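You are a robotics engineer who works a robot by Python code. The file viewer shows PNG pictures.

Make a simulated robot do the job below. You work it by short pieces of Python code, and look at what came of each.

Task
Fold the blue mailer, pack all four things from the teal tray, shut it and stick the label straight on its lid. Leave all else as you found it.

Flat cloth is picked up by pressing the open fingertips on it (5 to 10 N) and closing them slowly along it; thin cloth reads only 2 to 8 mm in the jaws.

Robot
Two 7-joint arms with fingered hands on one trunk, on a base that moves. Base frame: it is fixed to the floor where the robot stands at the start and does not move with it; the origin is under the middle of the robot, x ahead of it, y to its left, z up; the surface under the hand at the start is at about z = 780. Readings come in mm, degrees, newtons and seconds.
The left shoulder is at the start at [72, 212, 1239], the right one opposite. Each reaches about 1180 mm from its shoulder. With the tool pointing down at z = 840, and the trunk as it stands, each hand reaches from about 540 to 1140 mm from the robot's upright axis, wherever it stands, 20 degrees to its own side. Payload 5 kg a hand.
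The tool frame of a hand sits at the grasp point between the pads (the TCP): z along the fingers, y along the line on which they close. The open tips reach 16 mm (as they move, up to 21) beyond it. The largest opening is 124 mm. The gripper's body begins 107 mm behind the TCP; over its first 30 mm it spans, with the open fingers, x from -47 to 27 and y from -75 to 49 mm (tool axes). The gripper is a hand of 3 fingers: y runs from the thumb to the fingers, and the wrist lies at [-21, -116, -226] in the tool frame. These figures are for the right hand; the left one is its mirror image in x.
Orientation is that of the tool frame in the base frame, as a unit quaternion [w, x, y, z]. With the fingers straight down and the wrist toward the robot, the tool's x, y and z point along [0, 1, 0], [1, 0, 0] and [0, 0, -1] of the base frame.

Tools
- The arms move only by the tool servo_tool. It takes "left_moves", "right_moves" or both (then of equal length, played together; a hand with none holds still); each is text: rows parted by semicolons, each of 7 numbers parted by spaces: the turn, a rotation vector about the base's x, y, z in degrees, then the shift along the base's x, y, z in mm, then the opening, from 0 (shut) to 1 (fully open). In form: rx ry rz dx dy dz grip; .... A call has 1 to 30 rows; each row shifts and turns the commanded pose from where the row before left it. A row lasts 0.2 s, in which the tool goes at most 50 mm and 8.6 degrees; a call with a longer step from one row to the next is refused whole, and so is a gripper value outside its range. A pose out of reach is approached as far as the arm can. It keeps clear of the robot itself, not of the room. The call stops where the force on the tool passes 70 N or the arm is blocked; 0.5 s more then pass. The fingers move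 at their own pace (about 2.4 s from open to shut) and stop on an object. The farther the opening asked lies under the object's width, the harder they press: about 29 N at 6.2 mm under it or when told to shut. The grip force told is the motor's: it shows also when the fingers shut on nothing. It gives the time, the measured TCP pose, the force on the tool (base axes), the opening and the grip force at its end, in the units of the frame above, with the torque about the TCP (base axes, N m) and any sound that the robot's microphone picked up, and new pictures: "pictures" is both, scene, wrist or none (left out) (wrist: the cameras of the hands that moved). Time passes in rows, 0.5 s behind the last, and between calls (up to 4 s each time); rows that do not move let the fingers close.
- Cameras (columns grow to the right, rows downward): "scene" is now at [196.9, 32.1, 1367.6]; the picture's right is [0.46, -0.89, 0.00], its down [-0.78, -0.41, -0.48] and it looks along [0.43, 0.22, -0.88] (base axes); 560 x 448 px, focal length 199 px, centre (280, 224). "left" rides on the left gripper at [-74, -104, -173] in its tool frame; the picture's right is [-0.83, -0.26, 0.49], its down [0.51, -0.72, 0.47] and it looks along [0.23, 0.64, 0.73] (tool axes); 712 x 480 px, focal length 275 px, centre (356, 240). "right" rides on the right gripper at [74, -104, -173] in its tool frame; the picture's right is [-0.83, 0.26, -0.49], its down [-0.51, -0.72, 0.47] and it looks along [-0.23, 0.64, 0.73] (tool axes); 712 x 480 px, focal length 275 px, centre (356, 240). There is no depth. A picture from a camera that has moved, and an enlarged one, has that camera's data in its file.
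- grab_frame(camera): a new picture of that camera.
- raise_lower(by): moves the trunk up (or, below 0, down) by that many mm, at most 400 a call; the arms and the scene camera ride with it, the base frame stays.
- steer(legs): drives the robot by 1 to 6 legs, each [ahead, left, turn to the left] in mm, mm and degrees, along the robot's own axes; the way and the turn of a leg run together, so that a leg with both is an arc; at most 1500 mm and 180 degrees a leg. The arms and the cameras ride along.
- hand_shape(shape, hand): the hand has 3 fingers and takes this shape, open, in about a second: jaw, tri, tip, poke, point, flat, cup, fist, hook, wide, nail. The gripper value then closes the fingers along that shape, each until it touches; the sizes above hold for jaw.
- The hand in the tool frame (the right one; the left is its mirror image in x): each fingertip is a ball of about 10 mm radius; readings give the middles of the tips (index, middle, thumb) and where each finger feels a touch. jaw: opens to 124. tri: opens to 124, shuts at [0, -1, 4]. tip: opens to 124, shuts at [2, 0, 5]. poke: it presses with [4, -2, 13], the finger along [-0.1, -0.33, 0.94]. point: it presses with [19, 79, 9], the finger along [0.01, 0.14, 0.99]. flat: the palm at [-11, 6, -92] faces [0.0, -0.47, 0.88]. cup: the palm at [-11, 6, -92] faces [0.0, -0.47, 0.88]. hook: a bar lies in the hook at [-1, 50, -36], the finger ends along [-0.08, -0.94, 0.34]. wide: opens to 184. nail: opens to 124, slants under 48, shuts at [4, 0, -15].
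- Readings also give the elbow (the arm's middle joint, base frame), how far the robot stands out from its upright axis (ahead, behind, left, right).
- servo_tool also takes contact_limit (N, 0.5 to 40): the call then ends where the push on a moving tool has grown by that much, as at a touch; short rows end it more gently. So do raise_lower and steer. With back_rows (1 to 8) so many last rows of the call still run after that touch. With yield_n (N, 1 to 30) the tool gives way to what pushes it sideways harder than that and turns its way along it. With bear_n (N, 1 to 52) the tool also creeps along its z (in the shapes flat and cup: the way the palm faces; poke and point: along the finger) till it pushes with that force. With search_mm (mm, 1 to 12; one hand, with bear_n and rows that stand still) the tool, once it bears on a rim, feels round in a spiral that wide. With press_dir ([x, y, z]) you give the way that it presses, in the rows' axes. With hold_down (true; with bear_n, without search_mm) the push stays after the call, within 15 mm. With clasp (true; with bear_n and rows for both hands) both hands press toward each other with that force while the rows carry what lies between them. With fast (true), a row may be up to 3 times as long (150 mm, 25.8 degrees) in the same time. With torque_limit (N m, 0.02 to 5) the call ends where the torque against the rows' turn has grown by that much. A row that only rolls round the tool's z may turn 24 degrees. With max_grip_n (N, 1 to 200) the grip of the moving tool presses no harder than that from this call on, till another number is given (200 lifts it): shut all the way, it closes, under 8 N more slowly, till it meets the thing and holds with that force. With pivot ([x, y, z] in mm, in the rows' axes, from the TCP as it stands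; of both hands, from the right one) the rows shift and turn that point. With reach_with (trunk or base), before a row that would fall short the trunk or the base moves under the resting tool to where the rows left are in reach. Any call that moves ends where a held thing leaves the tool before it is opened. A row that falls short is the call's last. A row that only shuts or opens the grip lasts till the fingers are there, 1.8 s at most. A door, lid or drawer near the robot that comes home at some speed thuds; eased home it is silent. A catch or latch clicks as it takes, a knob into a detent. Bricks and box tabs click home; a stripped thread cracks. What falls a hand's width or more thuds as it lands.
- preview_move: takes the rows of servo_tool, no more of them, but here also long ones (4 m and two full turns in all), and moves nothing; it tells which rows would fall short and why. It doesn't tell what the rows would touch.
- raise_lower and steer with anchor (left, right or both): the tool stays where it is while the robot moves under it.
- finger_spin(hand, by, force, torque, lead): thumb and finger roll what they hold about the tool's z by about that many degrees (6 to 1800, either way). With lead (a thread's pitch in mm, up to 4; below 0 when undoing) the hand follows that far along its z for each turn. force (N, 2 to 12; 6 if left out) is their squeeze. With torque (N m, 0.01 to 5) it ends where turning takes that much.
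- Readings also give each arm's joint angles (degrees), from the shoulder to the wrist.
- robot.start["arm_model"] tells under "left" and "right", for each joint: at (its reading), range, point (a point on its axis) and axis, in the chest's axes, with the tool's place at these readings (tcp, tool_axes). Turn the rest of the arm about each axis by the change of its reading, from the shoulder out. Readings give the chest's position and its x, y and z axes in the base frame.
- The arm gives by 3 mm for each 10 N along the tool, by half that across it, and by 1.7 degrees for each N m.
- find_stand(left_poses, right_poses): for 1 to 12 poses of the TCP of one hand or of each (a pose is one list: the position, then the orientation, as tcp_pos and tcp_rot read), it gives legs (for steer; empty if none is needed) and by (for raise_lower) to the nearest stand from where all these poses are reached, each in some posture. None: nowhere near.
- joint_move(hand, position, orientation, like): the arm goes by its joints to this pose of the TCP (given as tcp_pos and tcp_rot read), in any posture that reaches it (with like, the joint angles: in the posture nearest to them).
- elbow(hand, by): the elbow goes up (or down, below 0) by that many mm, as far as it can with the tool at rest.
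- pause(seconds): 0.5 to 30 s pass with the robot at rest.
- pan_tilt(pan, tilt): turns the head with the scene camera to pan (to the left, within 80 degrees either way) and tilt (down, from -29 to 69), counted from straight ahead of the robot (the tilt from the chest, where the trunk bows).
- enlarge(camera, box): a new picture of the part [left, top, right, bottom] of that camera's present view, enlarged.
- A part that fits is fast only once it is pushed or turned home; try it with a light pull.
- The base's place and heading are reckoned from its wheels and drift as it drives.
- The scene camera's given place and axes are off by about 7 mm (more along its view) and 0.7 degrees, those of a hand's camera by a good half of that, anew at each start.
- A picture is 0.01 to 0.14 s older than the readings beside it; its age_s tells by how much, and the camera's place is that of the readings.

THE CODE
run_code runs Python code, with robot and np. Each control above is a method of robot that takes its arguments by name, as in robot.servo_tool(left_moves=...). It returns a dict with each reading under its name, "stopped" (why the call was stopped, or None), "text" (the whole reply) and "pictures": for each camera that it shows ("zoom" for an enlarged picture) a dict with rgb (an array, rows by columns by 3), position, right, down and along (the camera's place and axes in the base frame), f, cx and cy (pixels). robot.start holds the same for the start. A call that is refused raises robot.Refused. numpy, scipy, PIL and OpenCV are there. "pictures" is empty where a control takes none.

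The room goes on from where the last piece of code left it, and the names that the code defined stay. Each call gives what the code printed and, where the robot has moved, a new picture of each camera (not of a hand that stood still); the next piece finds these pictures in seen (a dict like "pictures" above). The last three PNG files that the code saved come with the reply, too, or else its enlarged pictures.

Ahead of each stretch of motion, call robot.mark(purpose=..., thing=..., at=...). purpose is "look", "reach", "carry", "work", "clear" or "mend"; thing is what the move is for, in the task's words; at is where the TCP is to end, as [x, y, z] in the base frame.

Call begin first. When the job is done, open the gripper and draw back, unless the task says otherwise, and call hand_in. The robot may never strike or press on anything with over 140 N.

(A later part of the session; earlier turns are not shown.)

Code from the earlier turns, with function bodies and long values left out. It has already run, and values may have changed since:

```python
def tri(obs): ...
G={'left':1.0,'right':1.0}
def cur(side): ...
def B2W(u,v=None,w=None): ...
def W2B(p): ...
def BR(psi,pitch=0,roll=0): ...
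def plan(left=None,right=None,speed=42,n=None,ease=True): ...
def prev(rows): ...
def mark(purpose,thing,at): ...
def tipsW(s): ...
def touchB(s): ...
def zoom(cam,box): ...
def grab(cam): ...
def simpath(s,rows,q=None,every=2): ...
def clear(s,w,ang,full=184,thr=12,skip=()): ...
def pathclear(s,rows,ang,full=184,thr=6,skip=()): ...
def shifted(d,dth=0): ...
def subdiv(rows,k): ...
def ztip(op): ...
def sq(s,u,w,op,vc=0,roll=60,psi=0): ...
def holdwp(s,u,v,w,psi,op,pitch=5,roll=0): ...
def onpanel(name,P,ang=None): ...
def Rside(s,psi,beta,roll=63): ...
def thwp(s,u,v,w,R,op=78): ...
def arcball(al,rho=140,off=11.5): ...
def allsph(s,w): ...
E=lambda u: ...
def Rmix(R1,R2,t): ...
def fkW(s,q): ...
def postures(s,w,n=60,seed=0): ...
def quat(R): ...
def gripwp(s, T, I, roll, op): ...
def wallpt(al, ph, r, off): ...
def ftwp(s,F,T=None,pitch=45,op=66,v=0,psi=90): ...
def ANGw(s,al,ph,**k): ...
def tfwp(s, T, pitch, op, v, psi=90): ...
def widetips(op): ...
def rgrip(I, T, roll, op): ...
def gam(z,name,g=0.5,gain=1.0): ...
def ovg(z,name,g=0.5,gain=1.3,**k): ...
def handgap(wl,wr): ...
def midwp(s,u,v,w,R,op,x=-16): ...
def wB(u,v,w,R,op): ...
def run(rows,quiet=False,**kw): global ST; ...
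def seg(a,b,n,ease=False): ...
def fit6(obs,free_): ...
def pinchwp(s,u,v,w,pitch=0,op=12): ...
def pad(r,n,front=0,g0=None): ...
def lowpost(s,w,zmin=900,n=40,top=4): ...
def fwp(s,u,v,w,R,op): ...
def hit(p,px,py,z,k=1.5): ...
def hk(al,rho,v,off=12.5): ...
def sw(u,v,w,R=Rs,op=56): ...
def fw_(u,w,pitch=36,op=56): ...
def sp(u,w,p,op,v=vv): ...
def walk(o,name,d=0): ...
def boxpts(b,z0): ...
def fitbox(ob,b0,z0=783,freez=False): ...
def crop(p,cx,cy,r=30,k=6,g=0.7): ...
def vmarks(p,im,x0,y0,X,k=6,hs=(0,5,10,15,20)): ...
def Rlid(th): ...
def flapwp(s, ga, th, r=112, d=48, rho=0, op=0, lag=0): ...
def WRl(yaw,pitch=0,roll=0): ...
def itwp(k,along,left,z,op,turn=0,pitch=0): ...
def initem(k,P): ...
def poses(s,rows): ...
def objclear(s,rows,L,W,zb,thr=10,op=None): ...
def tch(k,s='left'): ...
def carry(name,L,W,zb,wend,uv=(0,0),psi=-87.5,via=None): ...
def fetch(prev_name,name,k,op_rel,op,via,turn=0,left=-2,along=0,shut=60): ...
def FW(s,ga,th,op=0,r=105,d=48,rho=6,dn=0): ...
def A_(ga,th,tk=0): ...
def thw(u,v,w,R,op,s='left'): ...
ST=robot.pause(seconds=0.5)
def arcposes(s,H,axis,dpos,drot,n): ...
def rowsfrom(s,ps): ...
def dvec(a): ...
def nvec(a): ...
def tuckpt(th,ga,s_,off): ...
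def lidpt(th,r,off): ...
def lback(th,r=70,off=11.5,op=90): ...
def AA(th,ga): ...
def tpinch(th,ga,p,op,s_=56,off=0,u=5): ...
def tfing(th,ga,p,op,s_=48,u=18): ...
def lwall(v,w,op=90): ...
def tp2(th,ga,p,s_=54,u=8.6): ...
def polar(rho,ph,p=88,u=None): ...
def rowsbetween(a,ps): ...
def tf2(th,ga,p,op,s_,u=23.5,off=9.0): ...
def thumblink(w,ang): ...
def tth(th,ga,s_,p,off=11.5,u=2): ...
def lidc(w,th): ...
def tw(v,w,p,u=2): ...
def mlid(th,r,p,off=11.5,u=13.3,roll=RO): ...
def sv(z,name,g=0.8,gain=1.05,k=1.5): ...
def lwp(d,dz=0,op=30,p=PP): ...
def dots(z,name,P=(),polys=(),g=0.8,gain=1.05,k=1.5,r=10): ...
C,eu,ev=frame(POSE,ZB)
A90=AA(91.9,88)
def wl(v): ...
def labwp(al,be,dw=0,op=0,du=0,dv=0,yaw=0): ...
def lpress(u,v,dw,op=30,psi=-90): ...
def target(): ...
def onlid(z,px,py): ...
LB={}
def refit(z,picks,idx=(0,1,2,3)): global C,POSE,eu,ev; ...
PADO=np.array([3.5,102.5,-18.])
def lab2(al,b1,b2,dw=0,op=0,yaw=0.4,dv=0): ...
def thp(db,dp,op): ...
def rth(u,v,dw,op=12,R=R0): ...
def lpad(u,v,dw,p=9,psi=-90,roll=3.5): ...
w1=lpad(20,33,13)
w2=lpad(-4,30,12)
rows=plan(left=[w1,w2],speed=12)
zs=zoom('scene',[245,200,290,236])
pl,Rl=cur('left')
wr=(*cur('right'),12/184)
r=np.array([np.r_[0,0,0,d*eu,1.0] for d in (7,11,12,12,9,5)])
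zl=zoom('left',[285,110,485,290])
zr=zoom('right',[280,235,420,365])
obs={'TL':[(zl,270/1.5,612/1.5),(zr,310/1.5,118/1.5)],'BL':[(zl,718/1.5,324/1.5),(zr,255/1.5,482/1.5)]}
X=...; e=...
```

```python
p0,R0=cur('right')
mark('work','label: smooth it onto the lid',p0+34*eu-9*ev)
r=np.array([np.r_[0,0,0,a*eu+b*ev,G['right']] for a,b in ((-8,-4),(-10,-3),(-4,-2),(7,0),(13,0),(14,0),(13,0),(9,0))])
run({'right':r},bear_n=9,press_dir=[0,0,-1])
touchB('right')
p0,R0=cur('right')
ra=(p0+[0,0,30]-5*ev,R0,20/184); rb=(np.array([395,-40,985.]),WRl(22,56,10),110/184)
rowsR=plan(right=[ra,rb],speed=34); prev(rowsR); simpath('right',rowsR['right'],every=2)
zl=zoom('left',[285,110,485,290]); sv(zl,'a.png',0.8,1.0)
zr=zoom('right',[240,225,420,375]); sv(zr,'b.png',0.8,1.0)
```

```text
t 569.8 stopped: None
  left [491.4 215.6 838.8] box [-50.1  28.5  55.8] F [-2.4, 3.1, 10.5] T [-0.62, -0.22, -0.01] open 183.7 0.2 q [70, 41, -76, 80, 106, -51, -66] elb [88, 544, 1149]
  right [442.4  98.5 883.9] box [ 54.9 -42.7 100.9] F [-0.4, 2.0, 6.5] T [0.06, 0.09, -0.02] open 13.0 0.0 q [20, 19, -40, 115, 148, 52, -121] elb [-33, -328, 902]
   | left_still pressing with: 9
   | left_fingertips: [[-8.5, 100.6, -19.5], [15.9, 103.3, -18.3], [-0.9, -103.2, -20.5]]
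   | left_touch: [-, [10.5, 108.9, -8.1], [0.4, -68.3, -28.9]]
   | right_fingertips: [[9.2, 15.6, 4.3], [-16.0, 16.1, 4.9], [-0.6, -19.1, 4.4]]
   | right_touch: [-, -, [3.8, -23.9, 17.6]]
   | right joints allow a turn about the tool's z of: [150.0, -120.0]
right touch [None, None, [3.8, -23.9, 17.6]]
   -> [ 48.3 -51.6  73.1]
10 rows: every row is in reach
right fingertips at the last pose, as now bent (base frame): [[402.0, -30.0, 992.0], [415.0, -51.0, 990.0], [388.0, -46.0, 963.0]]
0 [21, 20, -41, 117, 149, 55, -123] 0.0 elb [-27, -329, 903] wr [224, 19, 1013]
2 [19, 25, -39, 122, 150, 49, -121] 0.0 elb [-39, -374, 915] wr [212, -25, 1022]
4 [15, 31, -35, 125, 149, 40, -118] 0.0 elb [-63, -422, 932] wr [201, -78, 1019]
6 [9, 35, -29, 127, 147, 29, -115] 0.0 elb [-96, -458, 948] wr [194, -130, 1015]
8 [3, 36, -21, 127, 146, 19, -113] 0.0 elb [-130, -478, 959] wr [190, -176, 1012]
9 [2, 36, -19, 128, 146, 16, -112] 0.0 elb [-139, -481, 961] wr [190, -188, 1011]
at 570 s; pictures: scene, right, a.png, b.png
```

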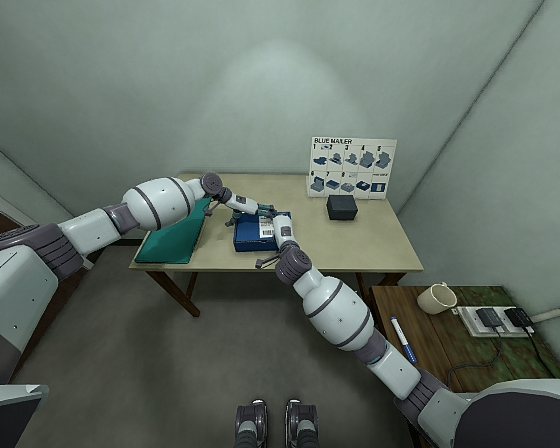

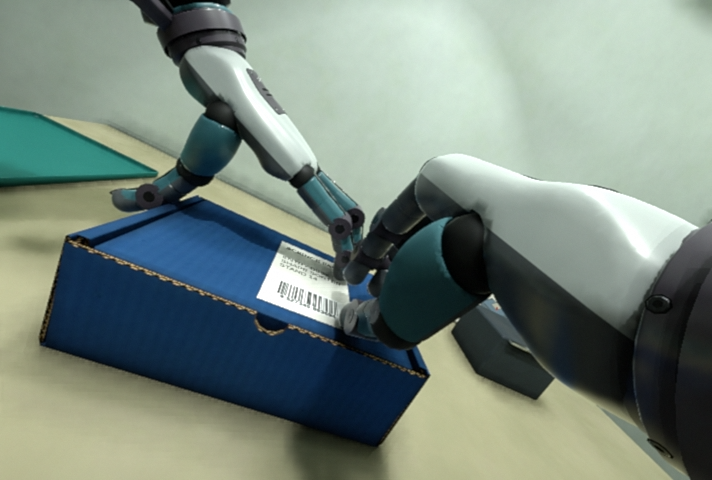

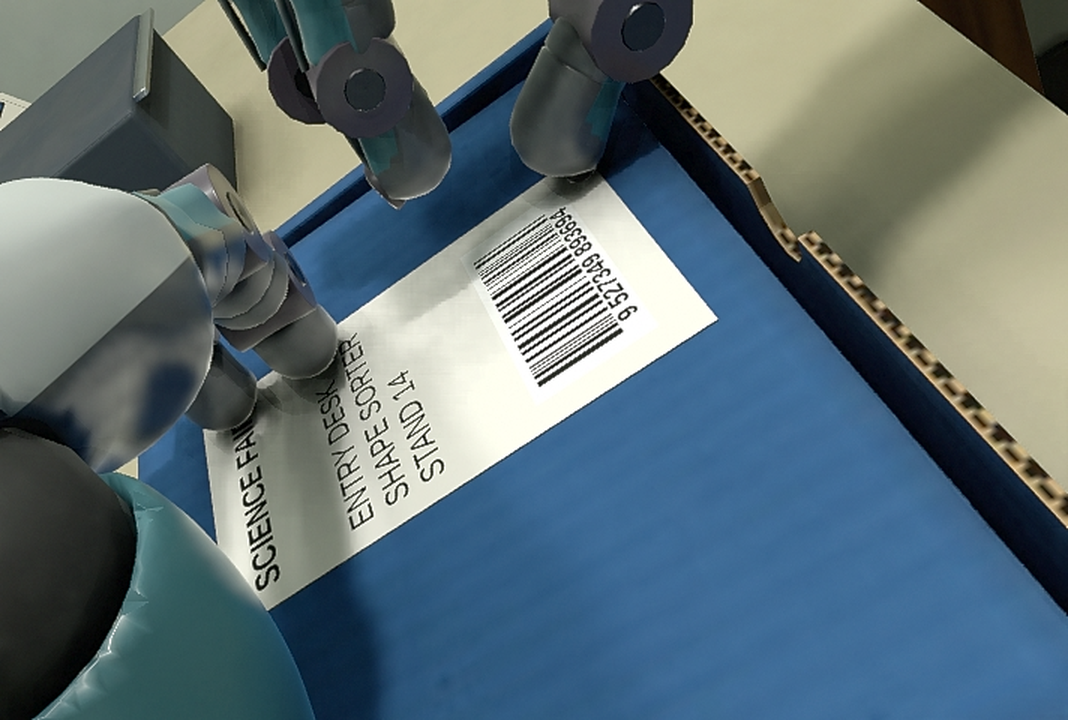

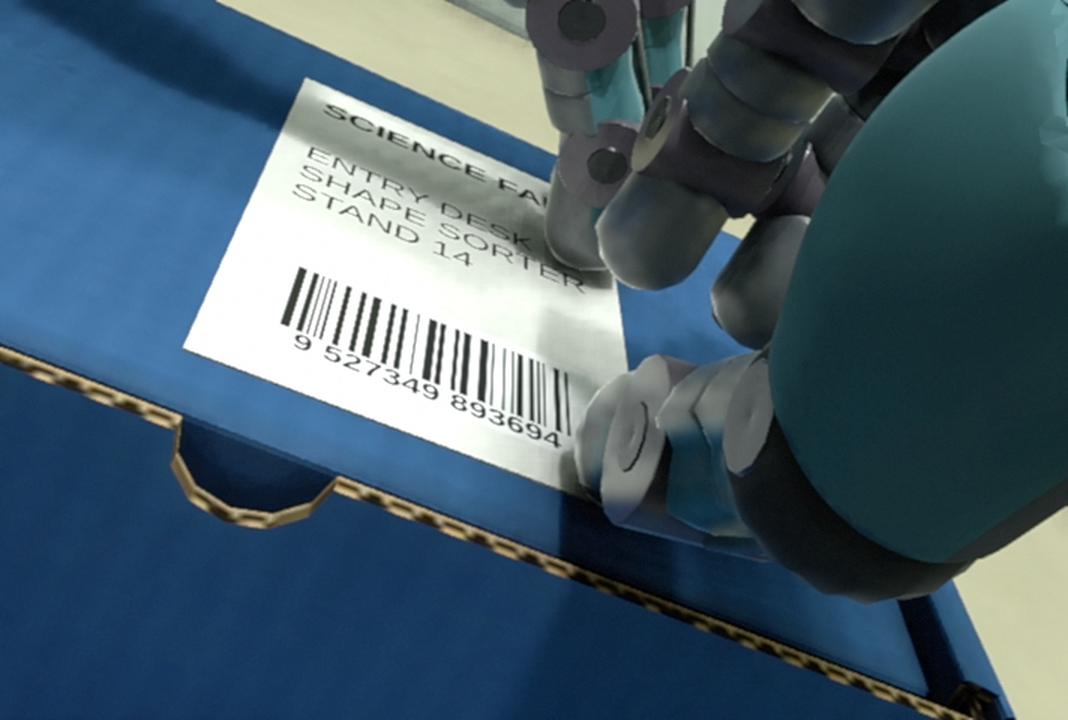

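```python
mark('clear','label and blue mailer',rb[0])
run(rowsR,quiet=True,max_grip_n=200)
if not ST['stopped']:
    pl,Rl=cur('left')
    steps=((-6,-2),(-2,-12),(0,-14),(-3,-11),(-11,-3),(-14,0),(-14,0),(-9,0))
    tot=np.sum(steps,0); mark('work','label: smooth it onto the lid',pl+tot[0]*eu+tot[1]*ev)
    r=np.array([np.r_[0,0,0,a*eu+b*ev,1.0] for a,b in steps])
    run({'left':r},bear_n=8,press_dir=[0,0,-1])
touchB('left')
pl,Rl=cur('left')
la=(pl+[0,0,40]-8*eu,Rl,1.0); lb=(B2W(-235,-10,175),BR(-75,14,0),150/184)
rowsL=plan(left=[la,lb],speed=34); prev(rowsL); simpath('left',rowsL['left'],every=3)
zs=zoom('scene',[222,197,302,261]); sv(zs,'a.png',0.8,1.0)
```

```text
t 574.7 stopped: None
  left [439.1 263.  838.7] box [-107.   -13.3   55.7] F [-1.0, -2.3, 6.5] T [-0.7, -0.29, -0.09] open 183.7 0.0 q [67, 48, -73, 88, 106, -51, -67] elb [30, 586, 1156]
  right [395.4 -42.2 980.6] box [ 183.5 -116.7  197.6] F [0.9, 0.2, -0.1] T [-0.03, 0.03, 0.01] open 110.5 0.0 q [3, 38, -21, 127, 140, 17, -105] elb [-130, -492, 970]
   | left_fingertips: [[-8.3, 101.7, -18.9], [14.3, 101.5, -18.1], [-0.3, -103.0, -20.5]]
   | left_touch: [-, [10.0, 106.6, -8.3], -]
   | right_fingertips: [[7.9, 65.3, 5.0], [-16.2, 63.9, 4.9], [-0.3, -65.3, 3.3]]
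   | left joints allow a turn about the tool's z of: [140.0, -200.0]
left touch [None, [10.0, 106.6, -8.3], None]
   -> [-2.2 -3.  77. ]
7 rows: every row is in reach
left fingertips at the last pose, as now bent (base frame): [[451.0, 303.0, 993.0], [471.0, 312.0, 992.0], [368.0, 485.0, 950.0]]
0 [68, 50, -73, 89, 106, -52, -66] 0.0 elb [30, 594, 1165] wr [420, 408, 1069]
3 [67, 58, -68, 93, 112, -52, -64] 0.0 elb [-20, 632, 1196] wr [391, 483, 1120]
6 [65, 64, -64, 94, 119, -51, -64] 0.0 elb [-63, 655, 1217] wr [362, 548, 1149]
at 575 s; pictures: scene, right, left, a.png
```

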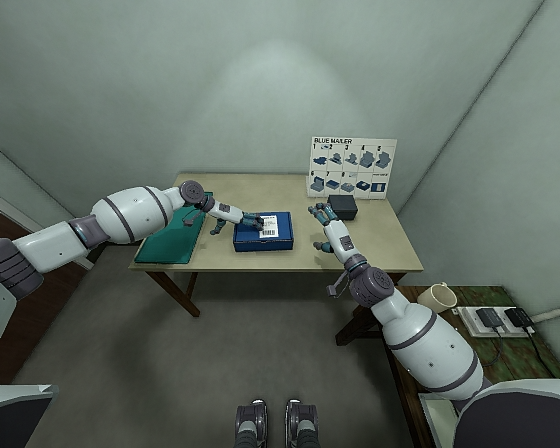

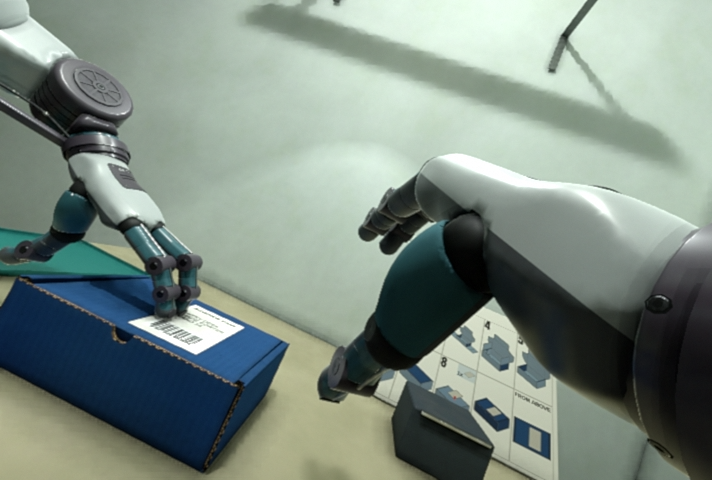

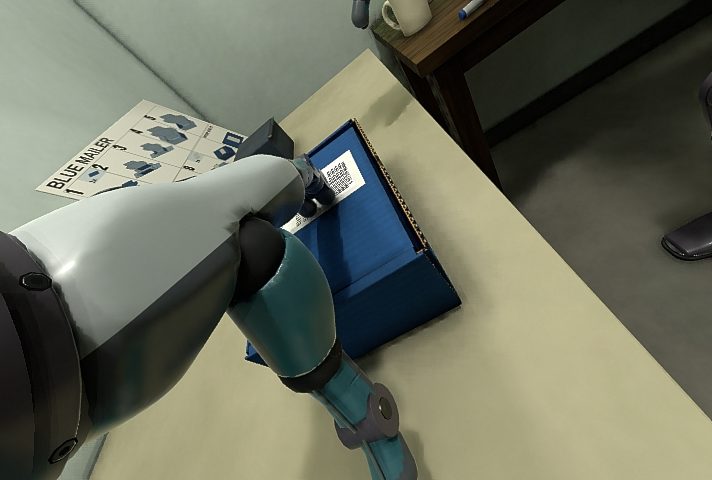

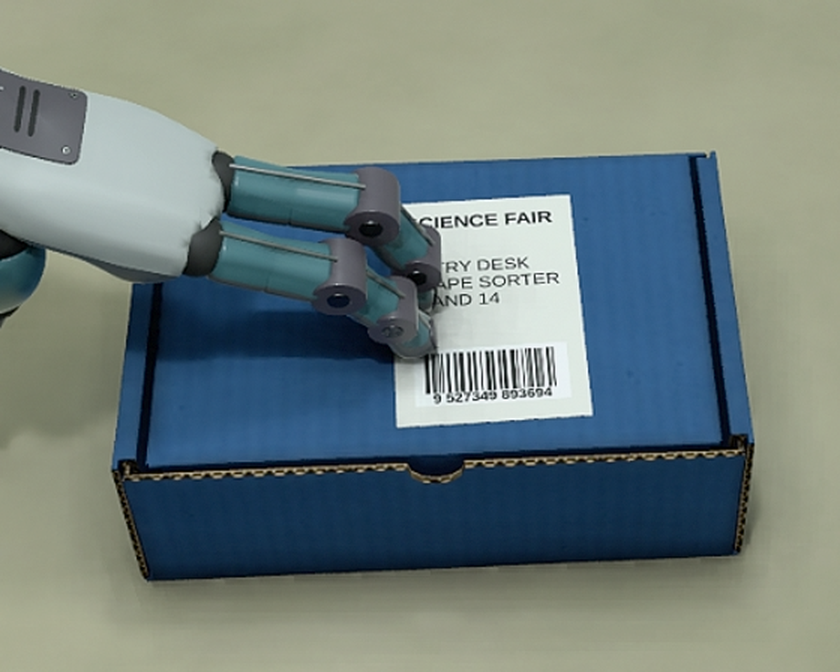

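```python
print(ST['clock'],W2B(cur('left')[0]).round(1))
pl,Rl=cur('left')
la=(pl+[0,0,40]-8*eu,Rl,1.0); lb=(B2W(-235,-10,175),BR(-75,14,0),150/184)
rowsL=plan(left=[la,lb],speed=34)
mark('clear','label and blue mailer',lb[0])
run(rowsL)
zs=zoom('scene',[222,197,302,261]); sv(zs,'a.png',0.8,1.0)
zr=zoom('right',[0,255,310,480]); sv(zr,'b.png',0.7,1.1)
zl=grab('left'); sv(zl,'c.png',0.8,1.1)
```

```text
574.7 [-107.   -13.3   55.7]
t 576.6 stopped: None
  left [414.1 392.  953.8] box [-238.4  -12.2  170.8] F [-0.1, -0.5, -0.1] T [0.0, -0.02, 0.03] open 153.2 3.0 q [67, 64, -66, 94, 117, -50, -63] elb [-61, 656, 1224]
  right [394.7 -43.  980.9] box [ 184.1 -117.5  197.9] F [0.1, -0.4, 0.0] T [0.01, -0.02, -0.03] open 110.5 0.0 q [3, 38, -21, 128, 140, 17, -106] elb [-128, -493, 972]
   | left_fingertips: [[-7.6, 84.7, -4.1], [15.7, 84.7, -2.9], [0.0, -88.9, -6.5]]
   | right_fingertips: [[7.9, 65.3, 5.0], [-16.2, 63.9, 4.9], [-0.3, -65.3, 3.3]]
   | left joints allow a turn about the tool's z of: [140.0, -200.0]
at 577 s; pictures: scene, left, a.png, b.png, c.png
```

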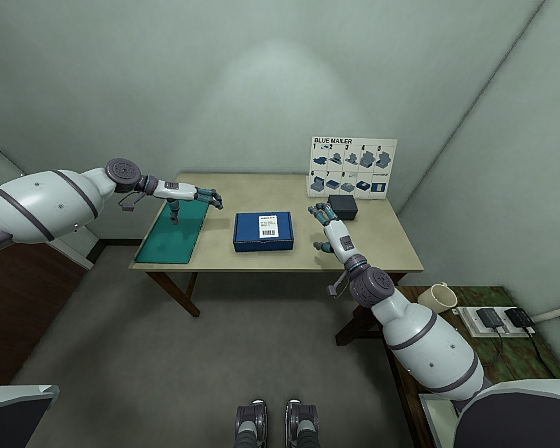

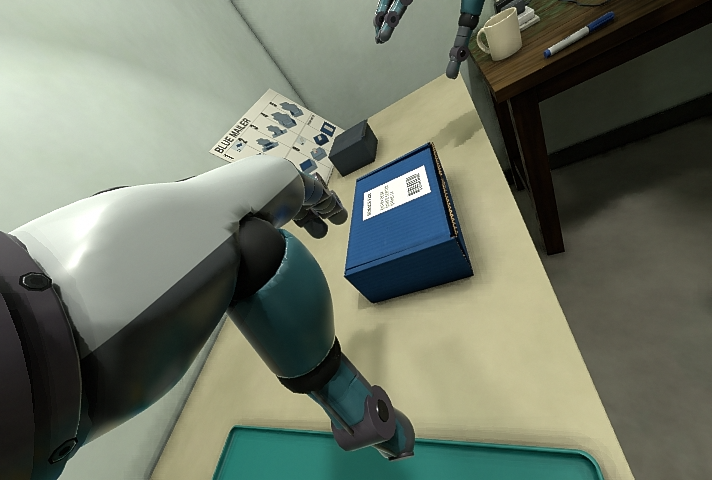

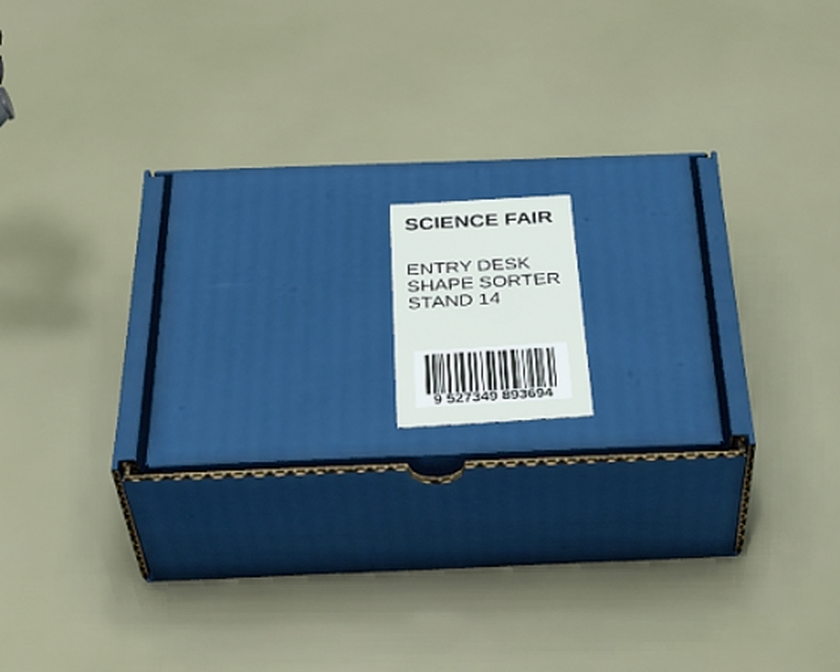

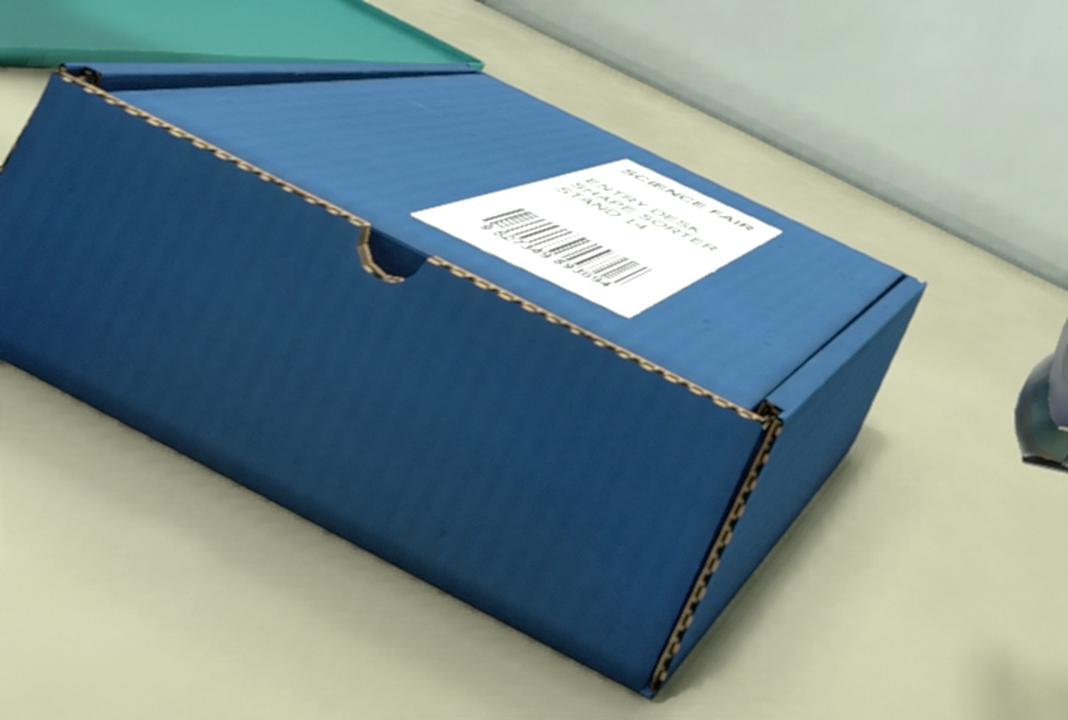

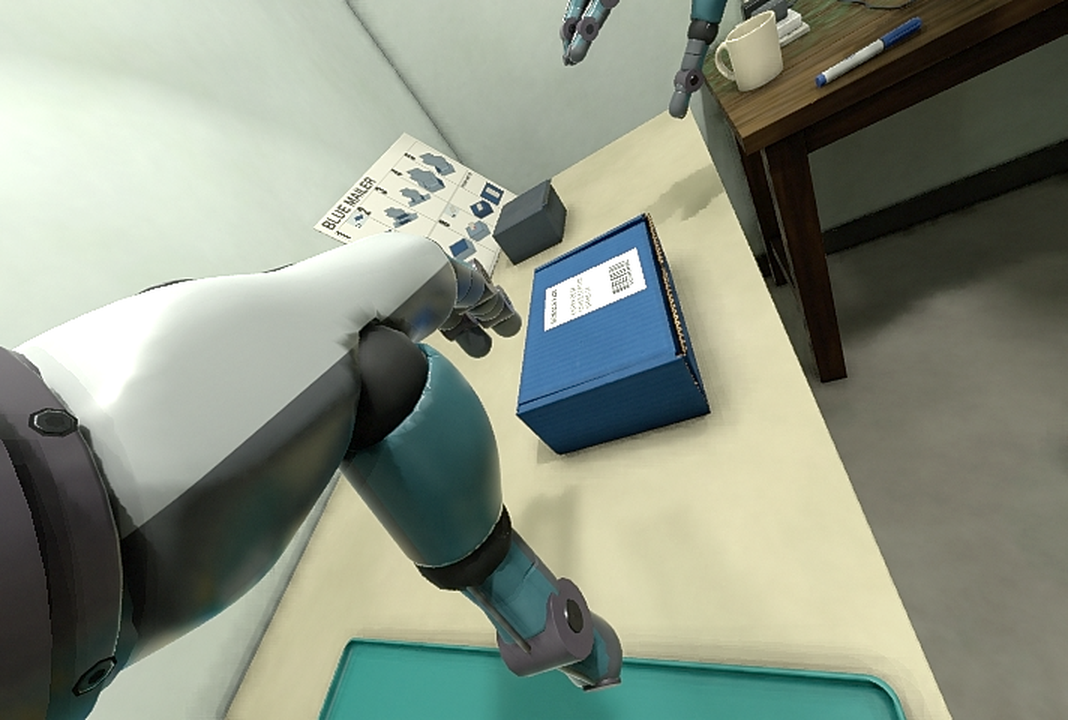

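```python
refit(zs,[(146,465),(723,444),(173,173),(689,156)])
lab={k:onlid(zs,*q) for k,q in {'TL':(390,205),'TR':(569,195),'BR':(594,415),'BL':(398,428)}.items()}
lid={k:onlid(zs,*q) for k,q in {'TL':(173,173),'TR':(689,156),'BR':(723,444),'BL':(146,465)}.items()}
def angs(D):
    f=lambda a,b:np.degrees(np.arctan2(*(D[b]-D[a])[[1,0]]))
    return np.array([f('TL','TR'),f('BL','BR'),f('BL','TL')-90,f('BR','TR')-90])
print({k:v.round(1).tolist() for k,v in lab.items()})
print('label vs lid',(angs(lab)-angs(lid)).round(2),'mean',(angs(lab)-angs(lid)).mean().round(2),'centre',np.mean(list(lab.values()),0).round(1))
g=grab('scene'); sv(zoom('scene',[120,125,560,400]),'a.png',0.8,1.05)
s0=robot.start['pictures']['scene']; sv(s0,'b.png',0.8,1.05)
sv(zoom('left',[400,130,490,290]),'c.png',0.7,1.1)
```

```text
POSE [474.63 161.54  11.58] res [-0.1 -0.5  0.3  0.9 -0.1  0.5 -0.1 -0.9]
{'TL': [-18.2, 53.3, 77.1], 'TR': [57.3, 55.6, 77.2], 'BR': [61.4, -58.0, 73.4], 'BL': [-14.6, -60.5, 73.3]}
label vs lid [1.66 2.13 1.82 1.92] mean 1.89 centre [21.5 -2.4 75.3]
at 577 s; pictures: a.png, b.png, c.png
```

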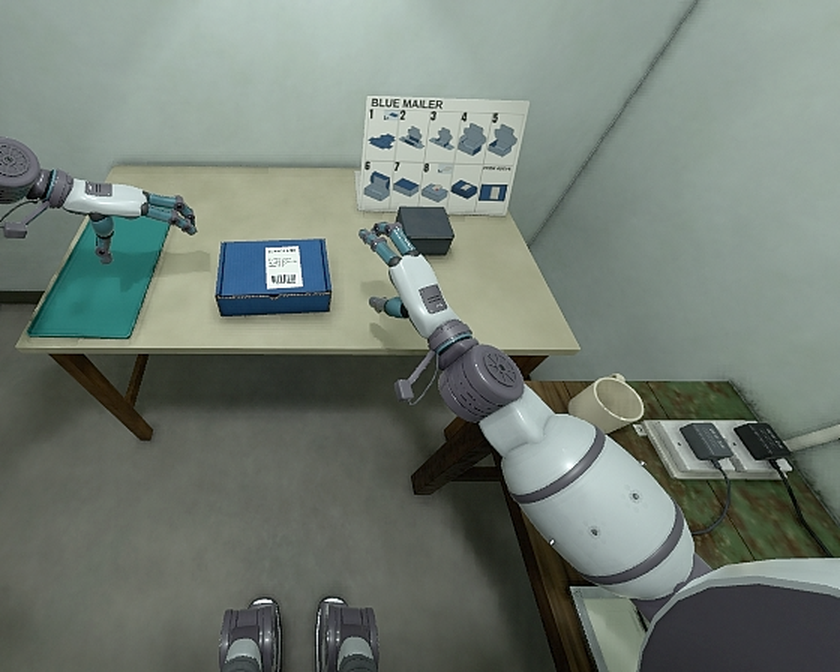

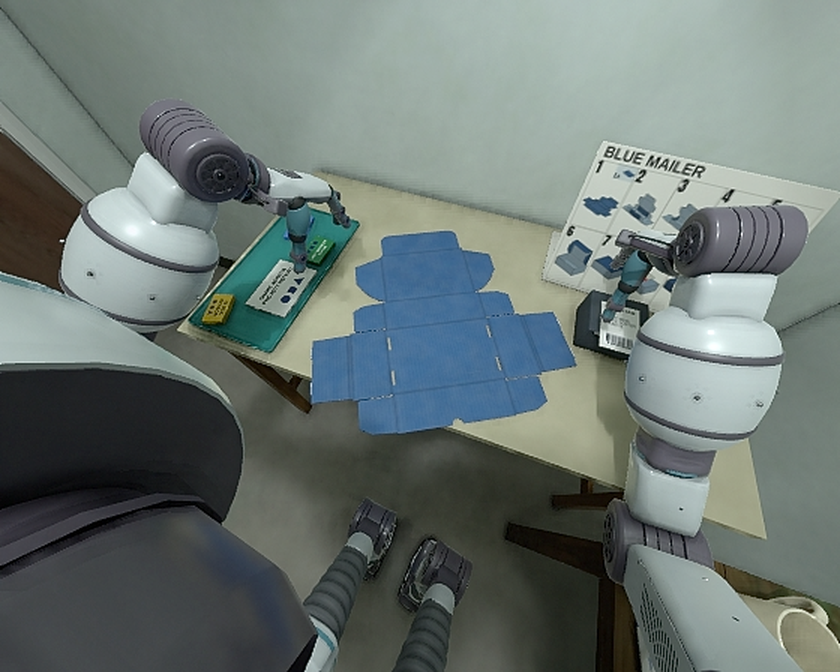

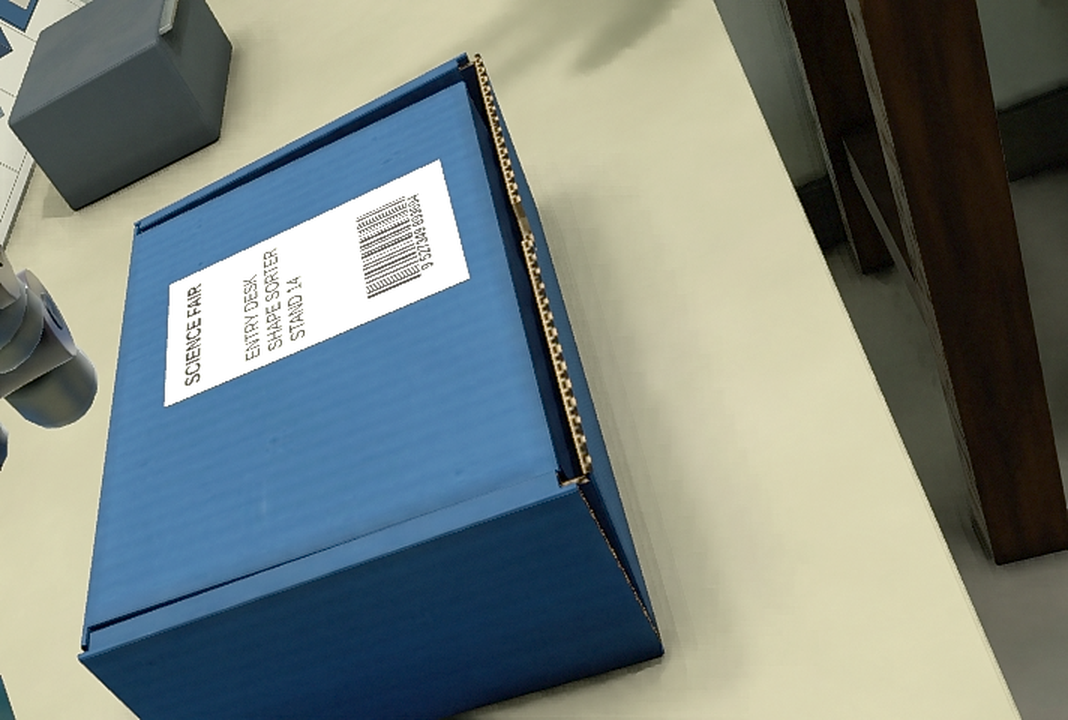

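Request:
hand_in()

```text
Handed in.
```

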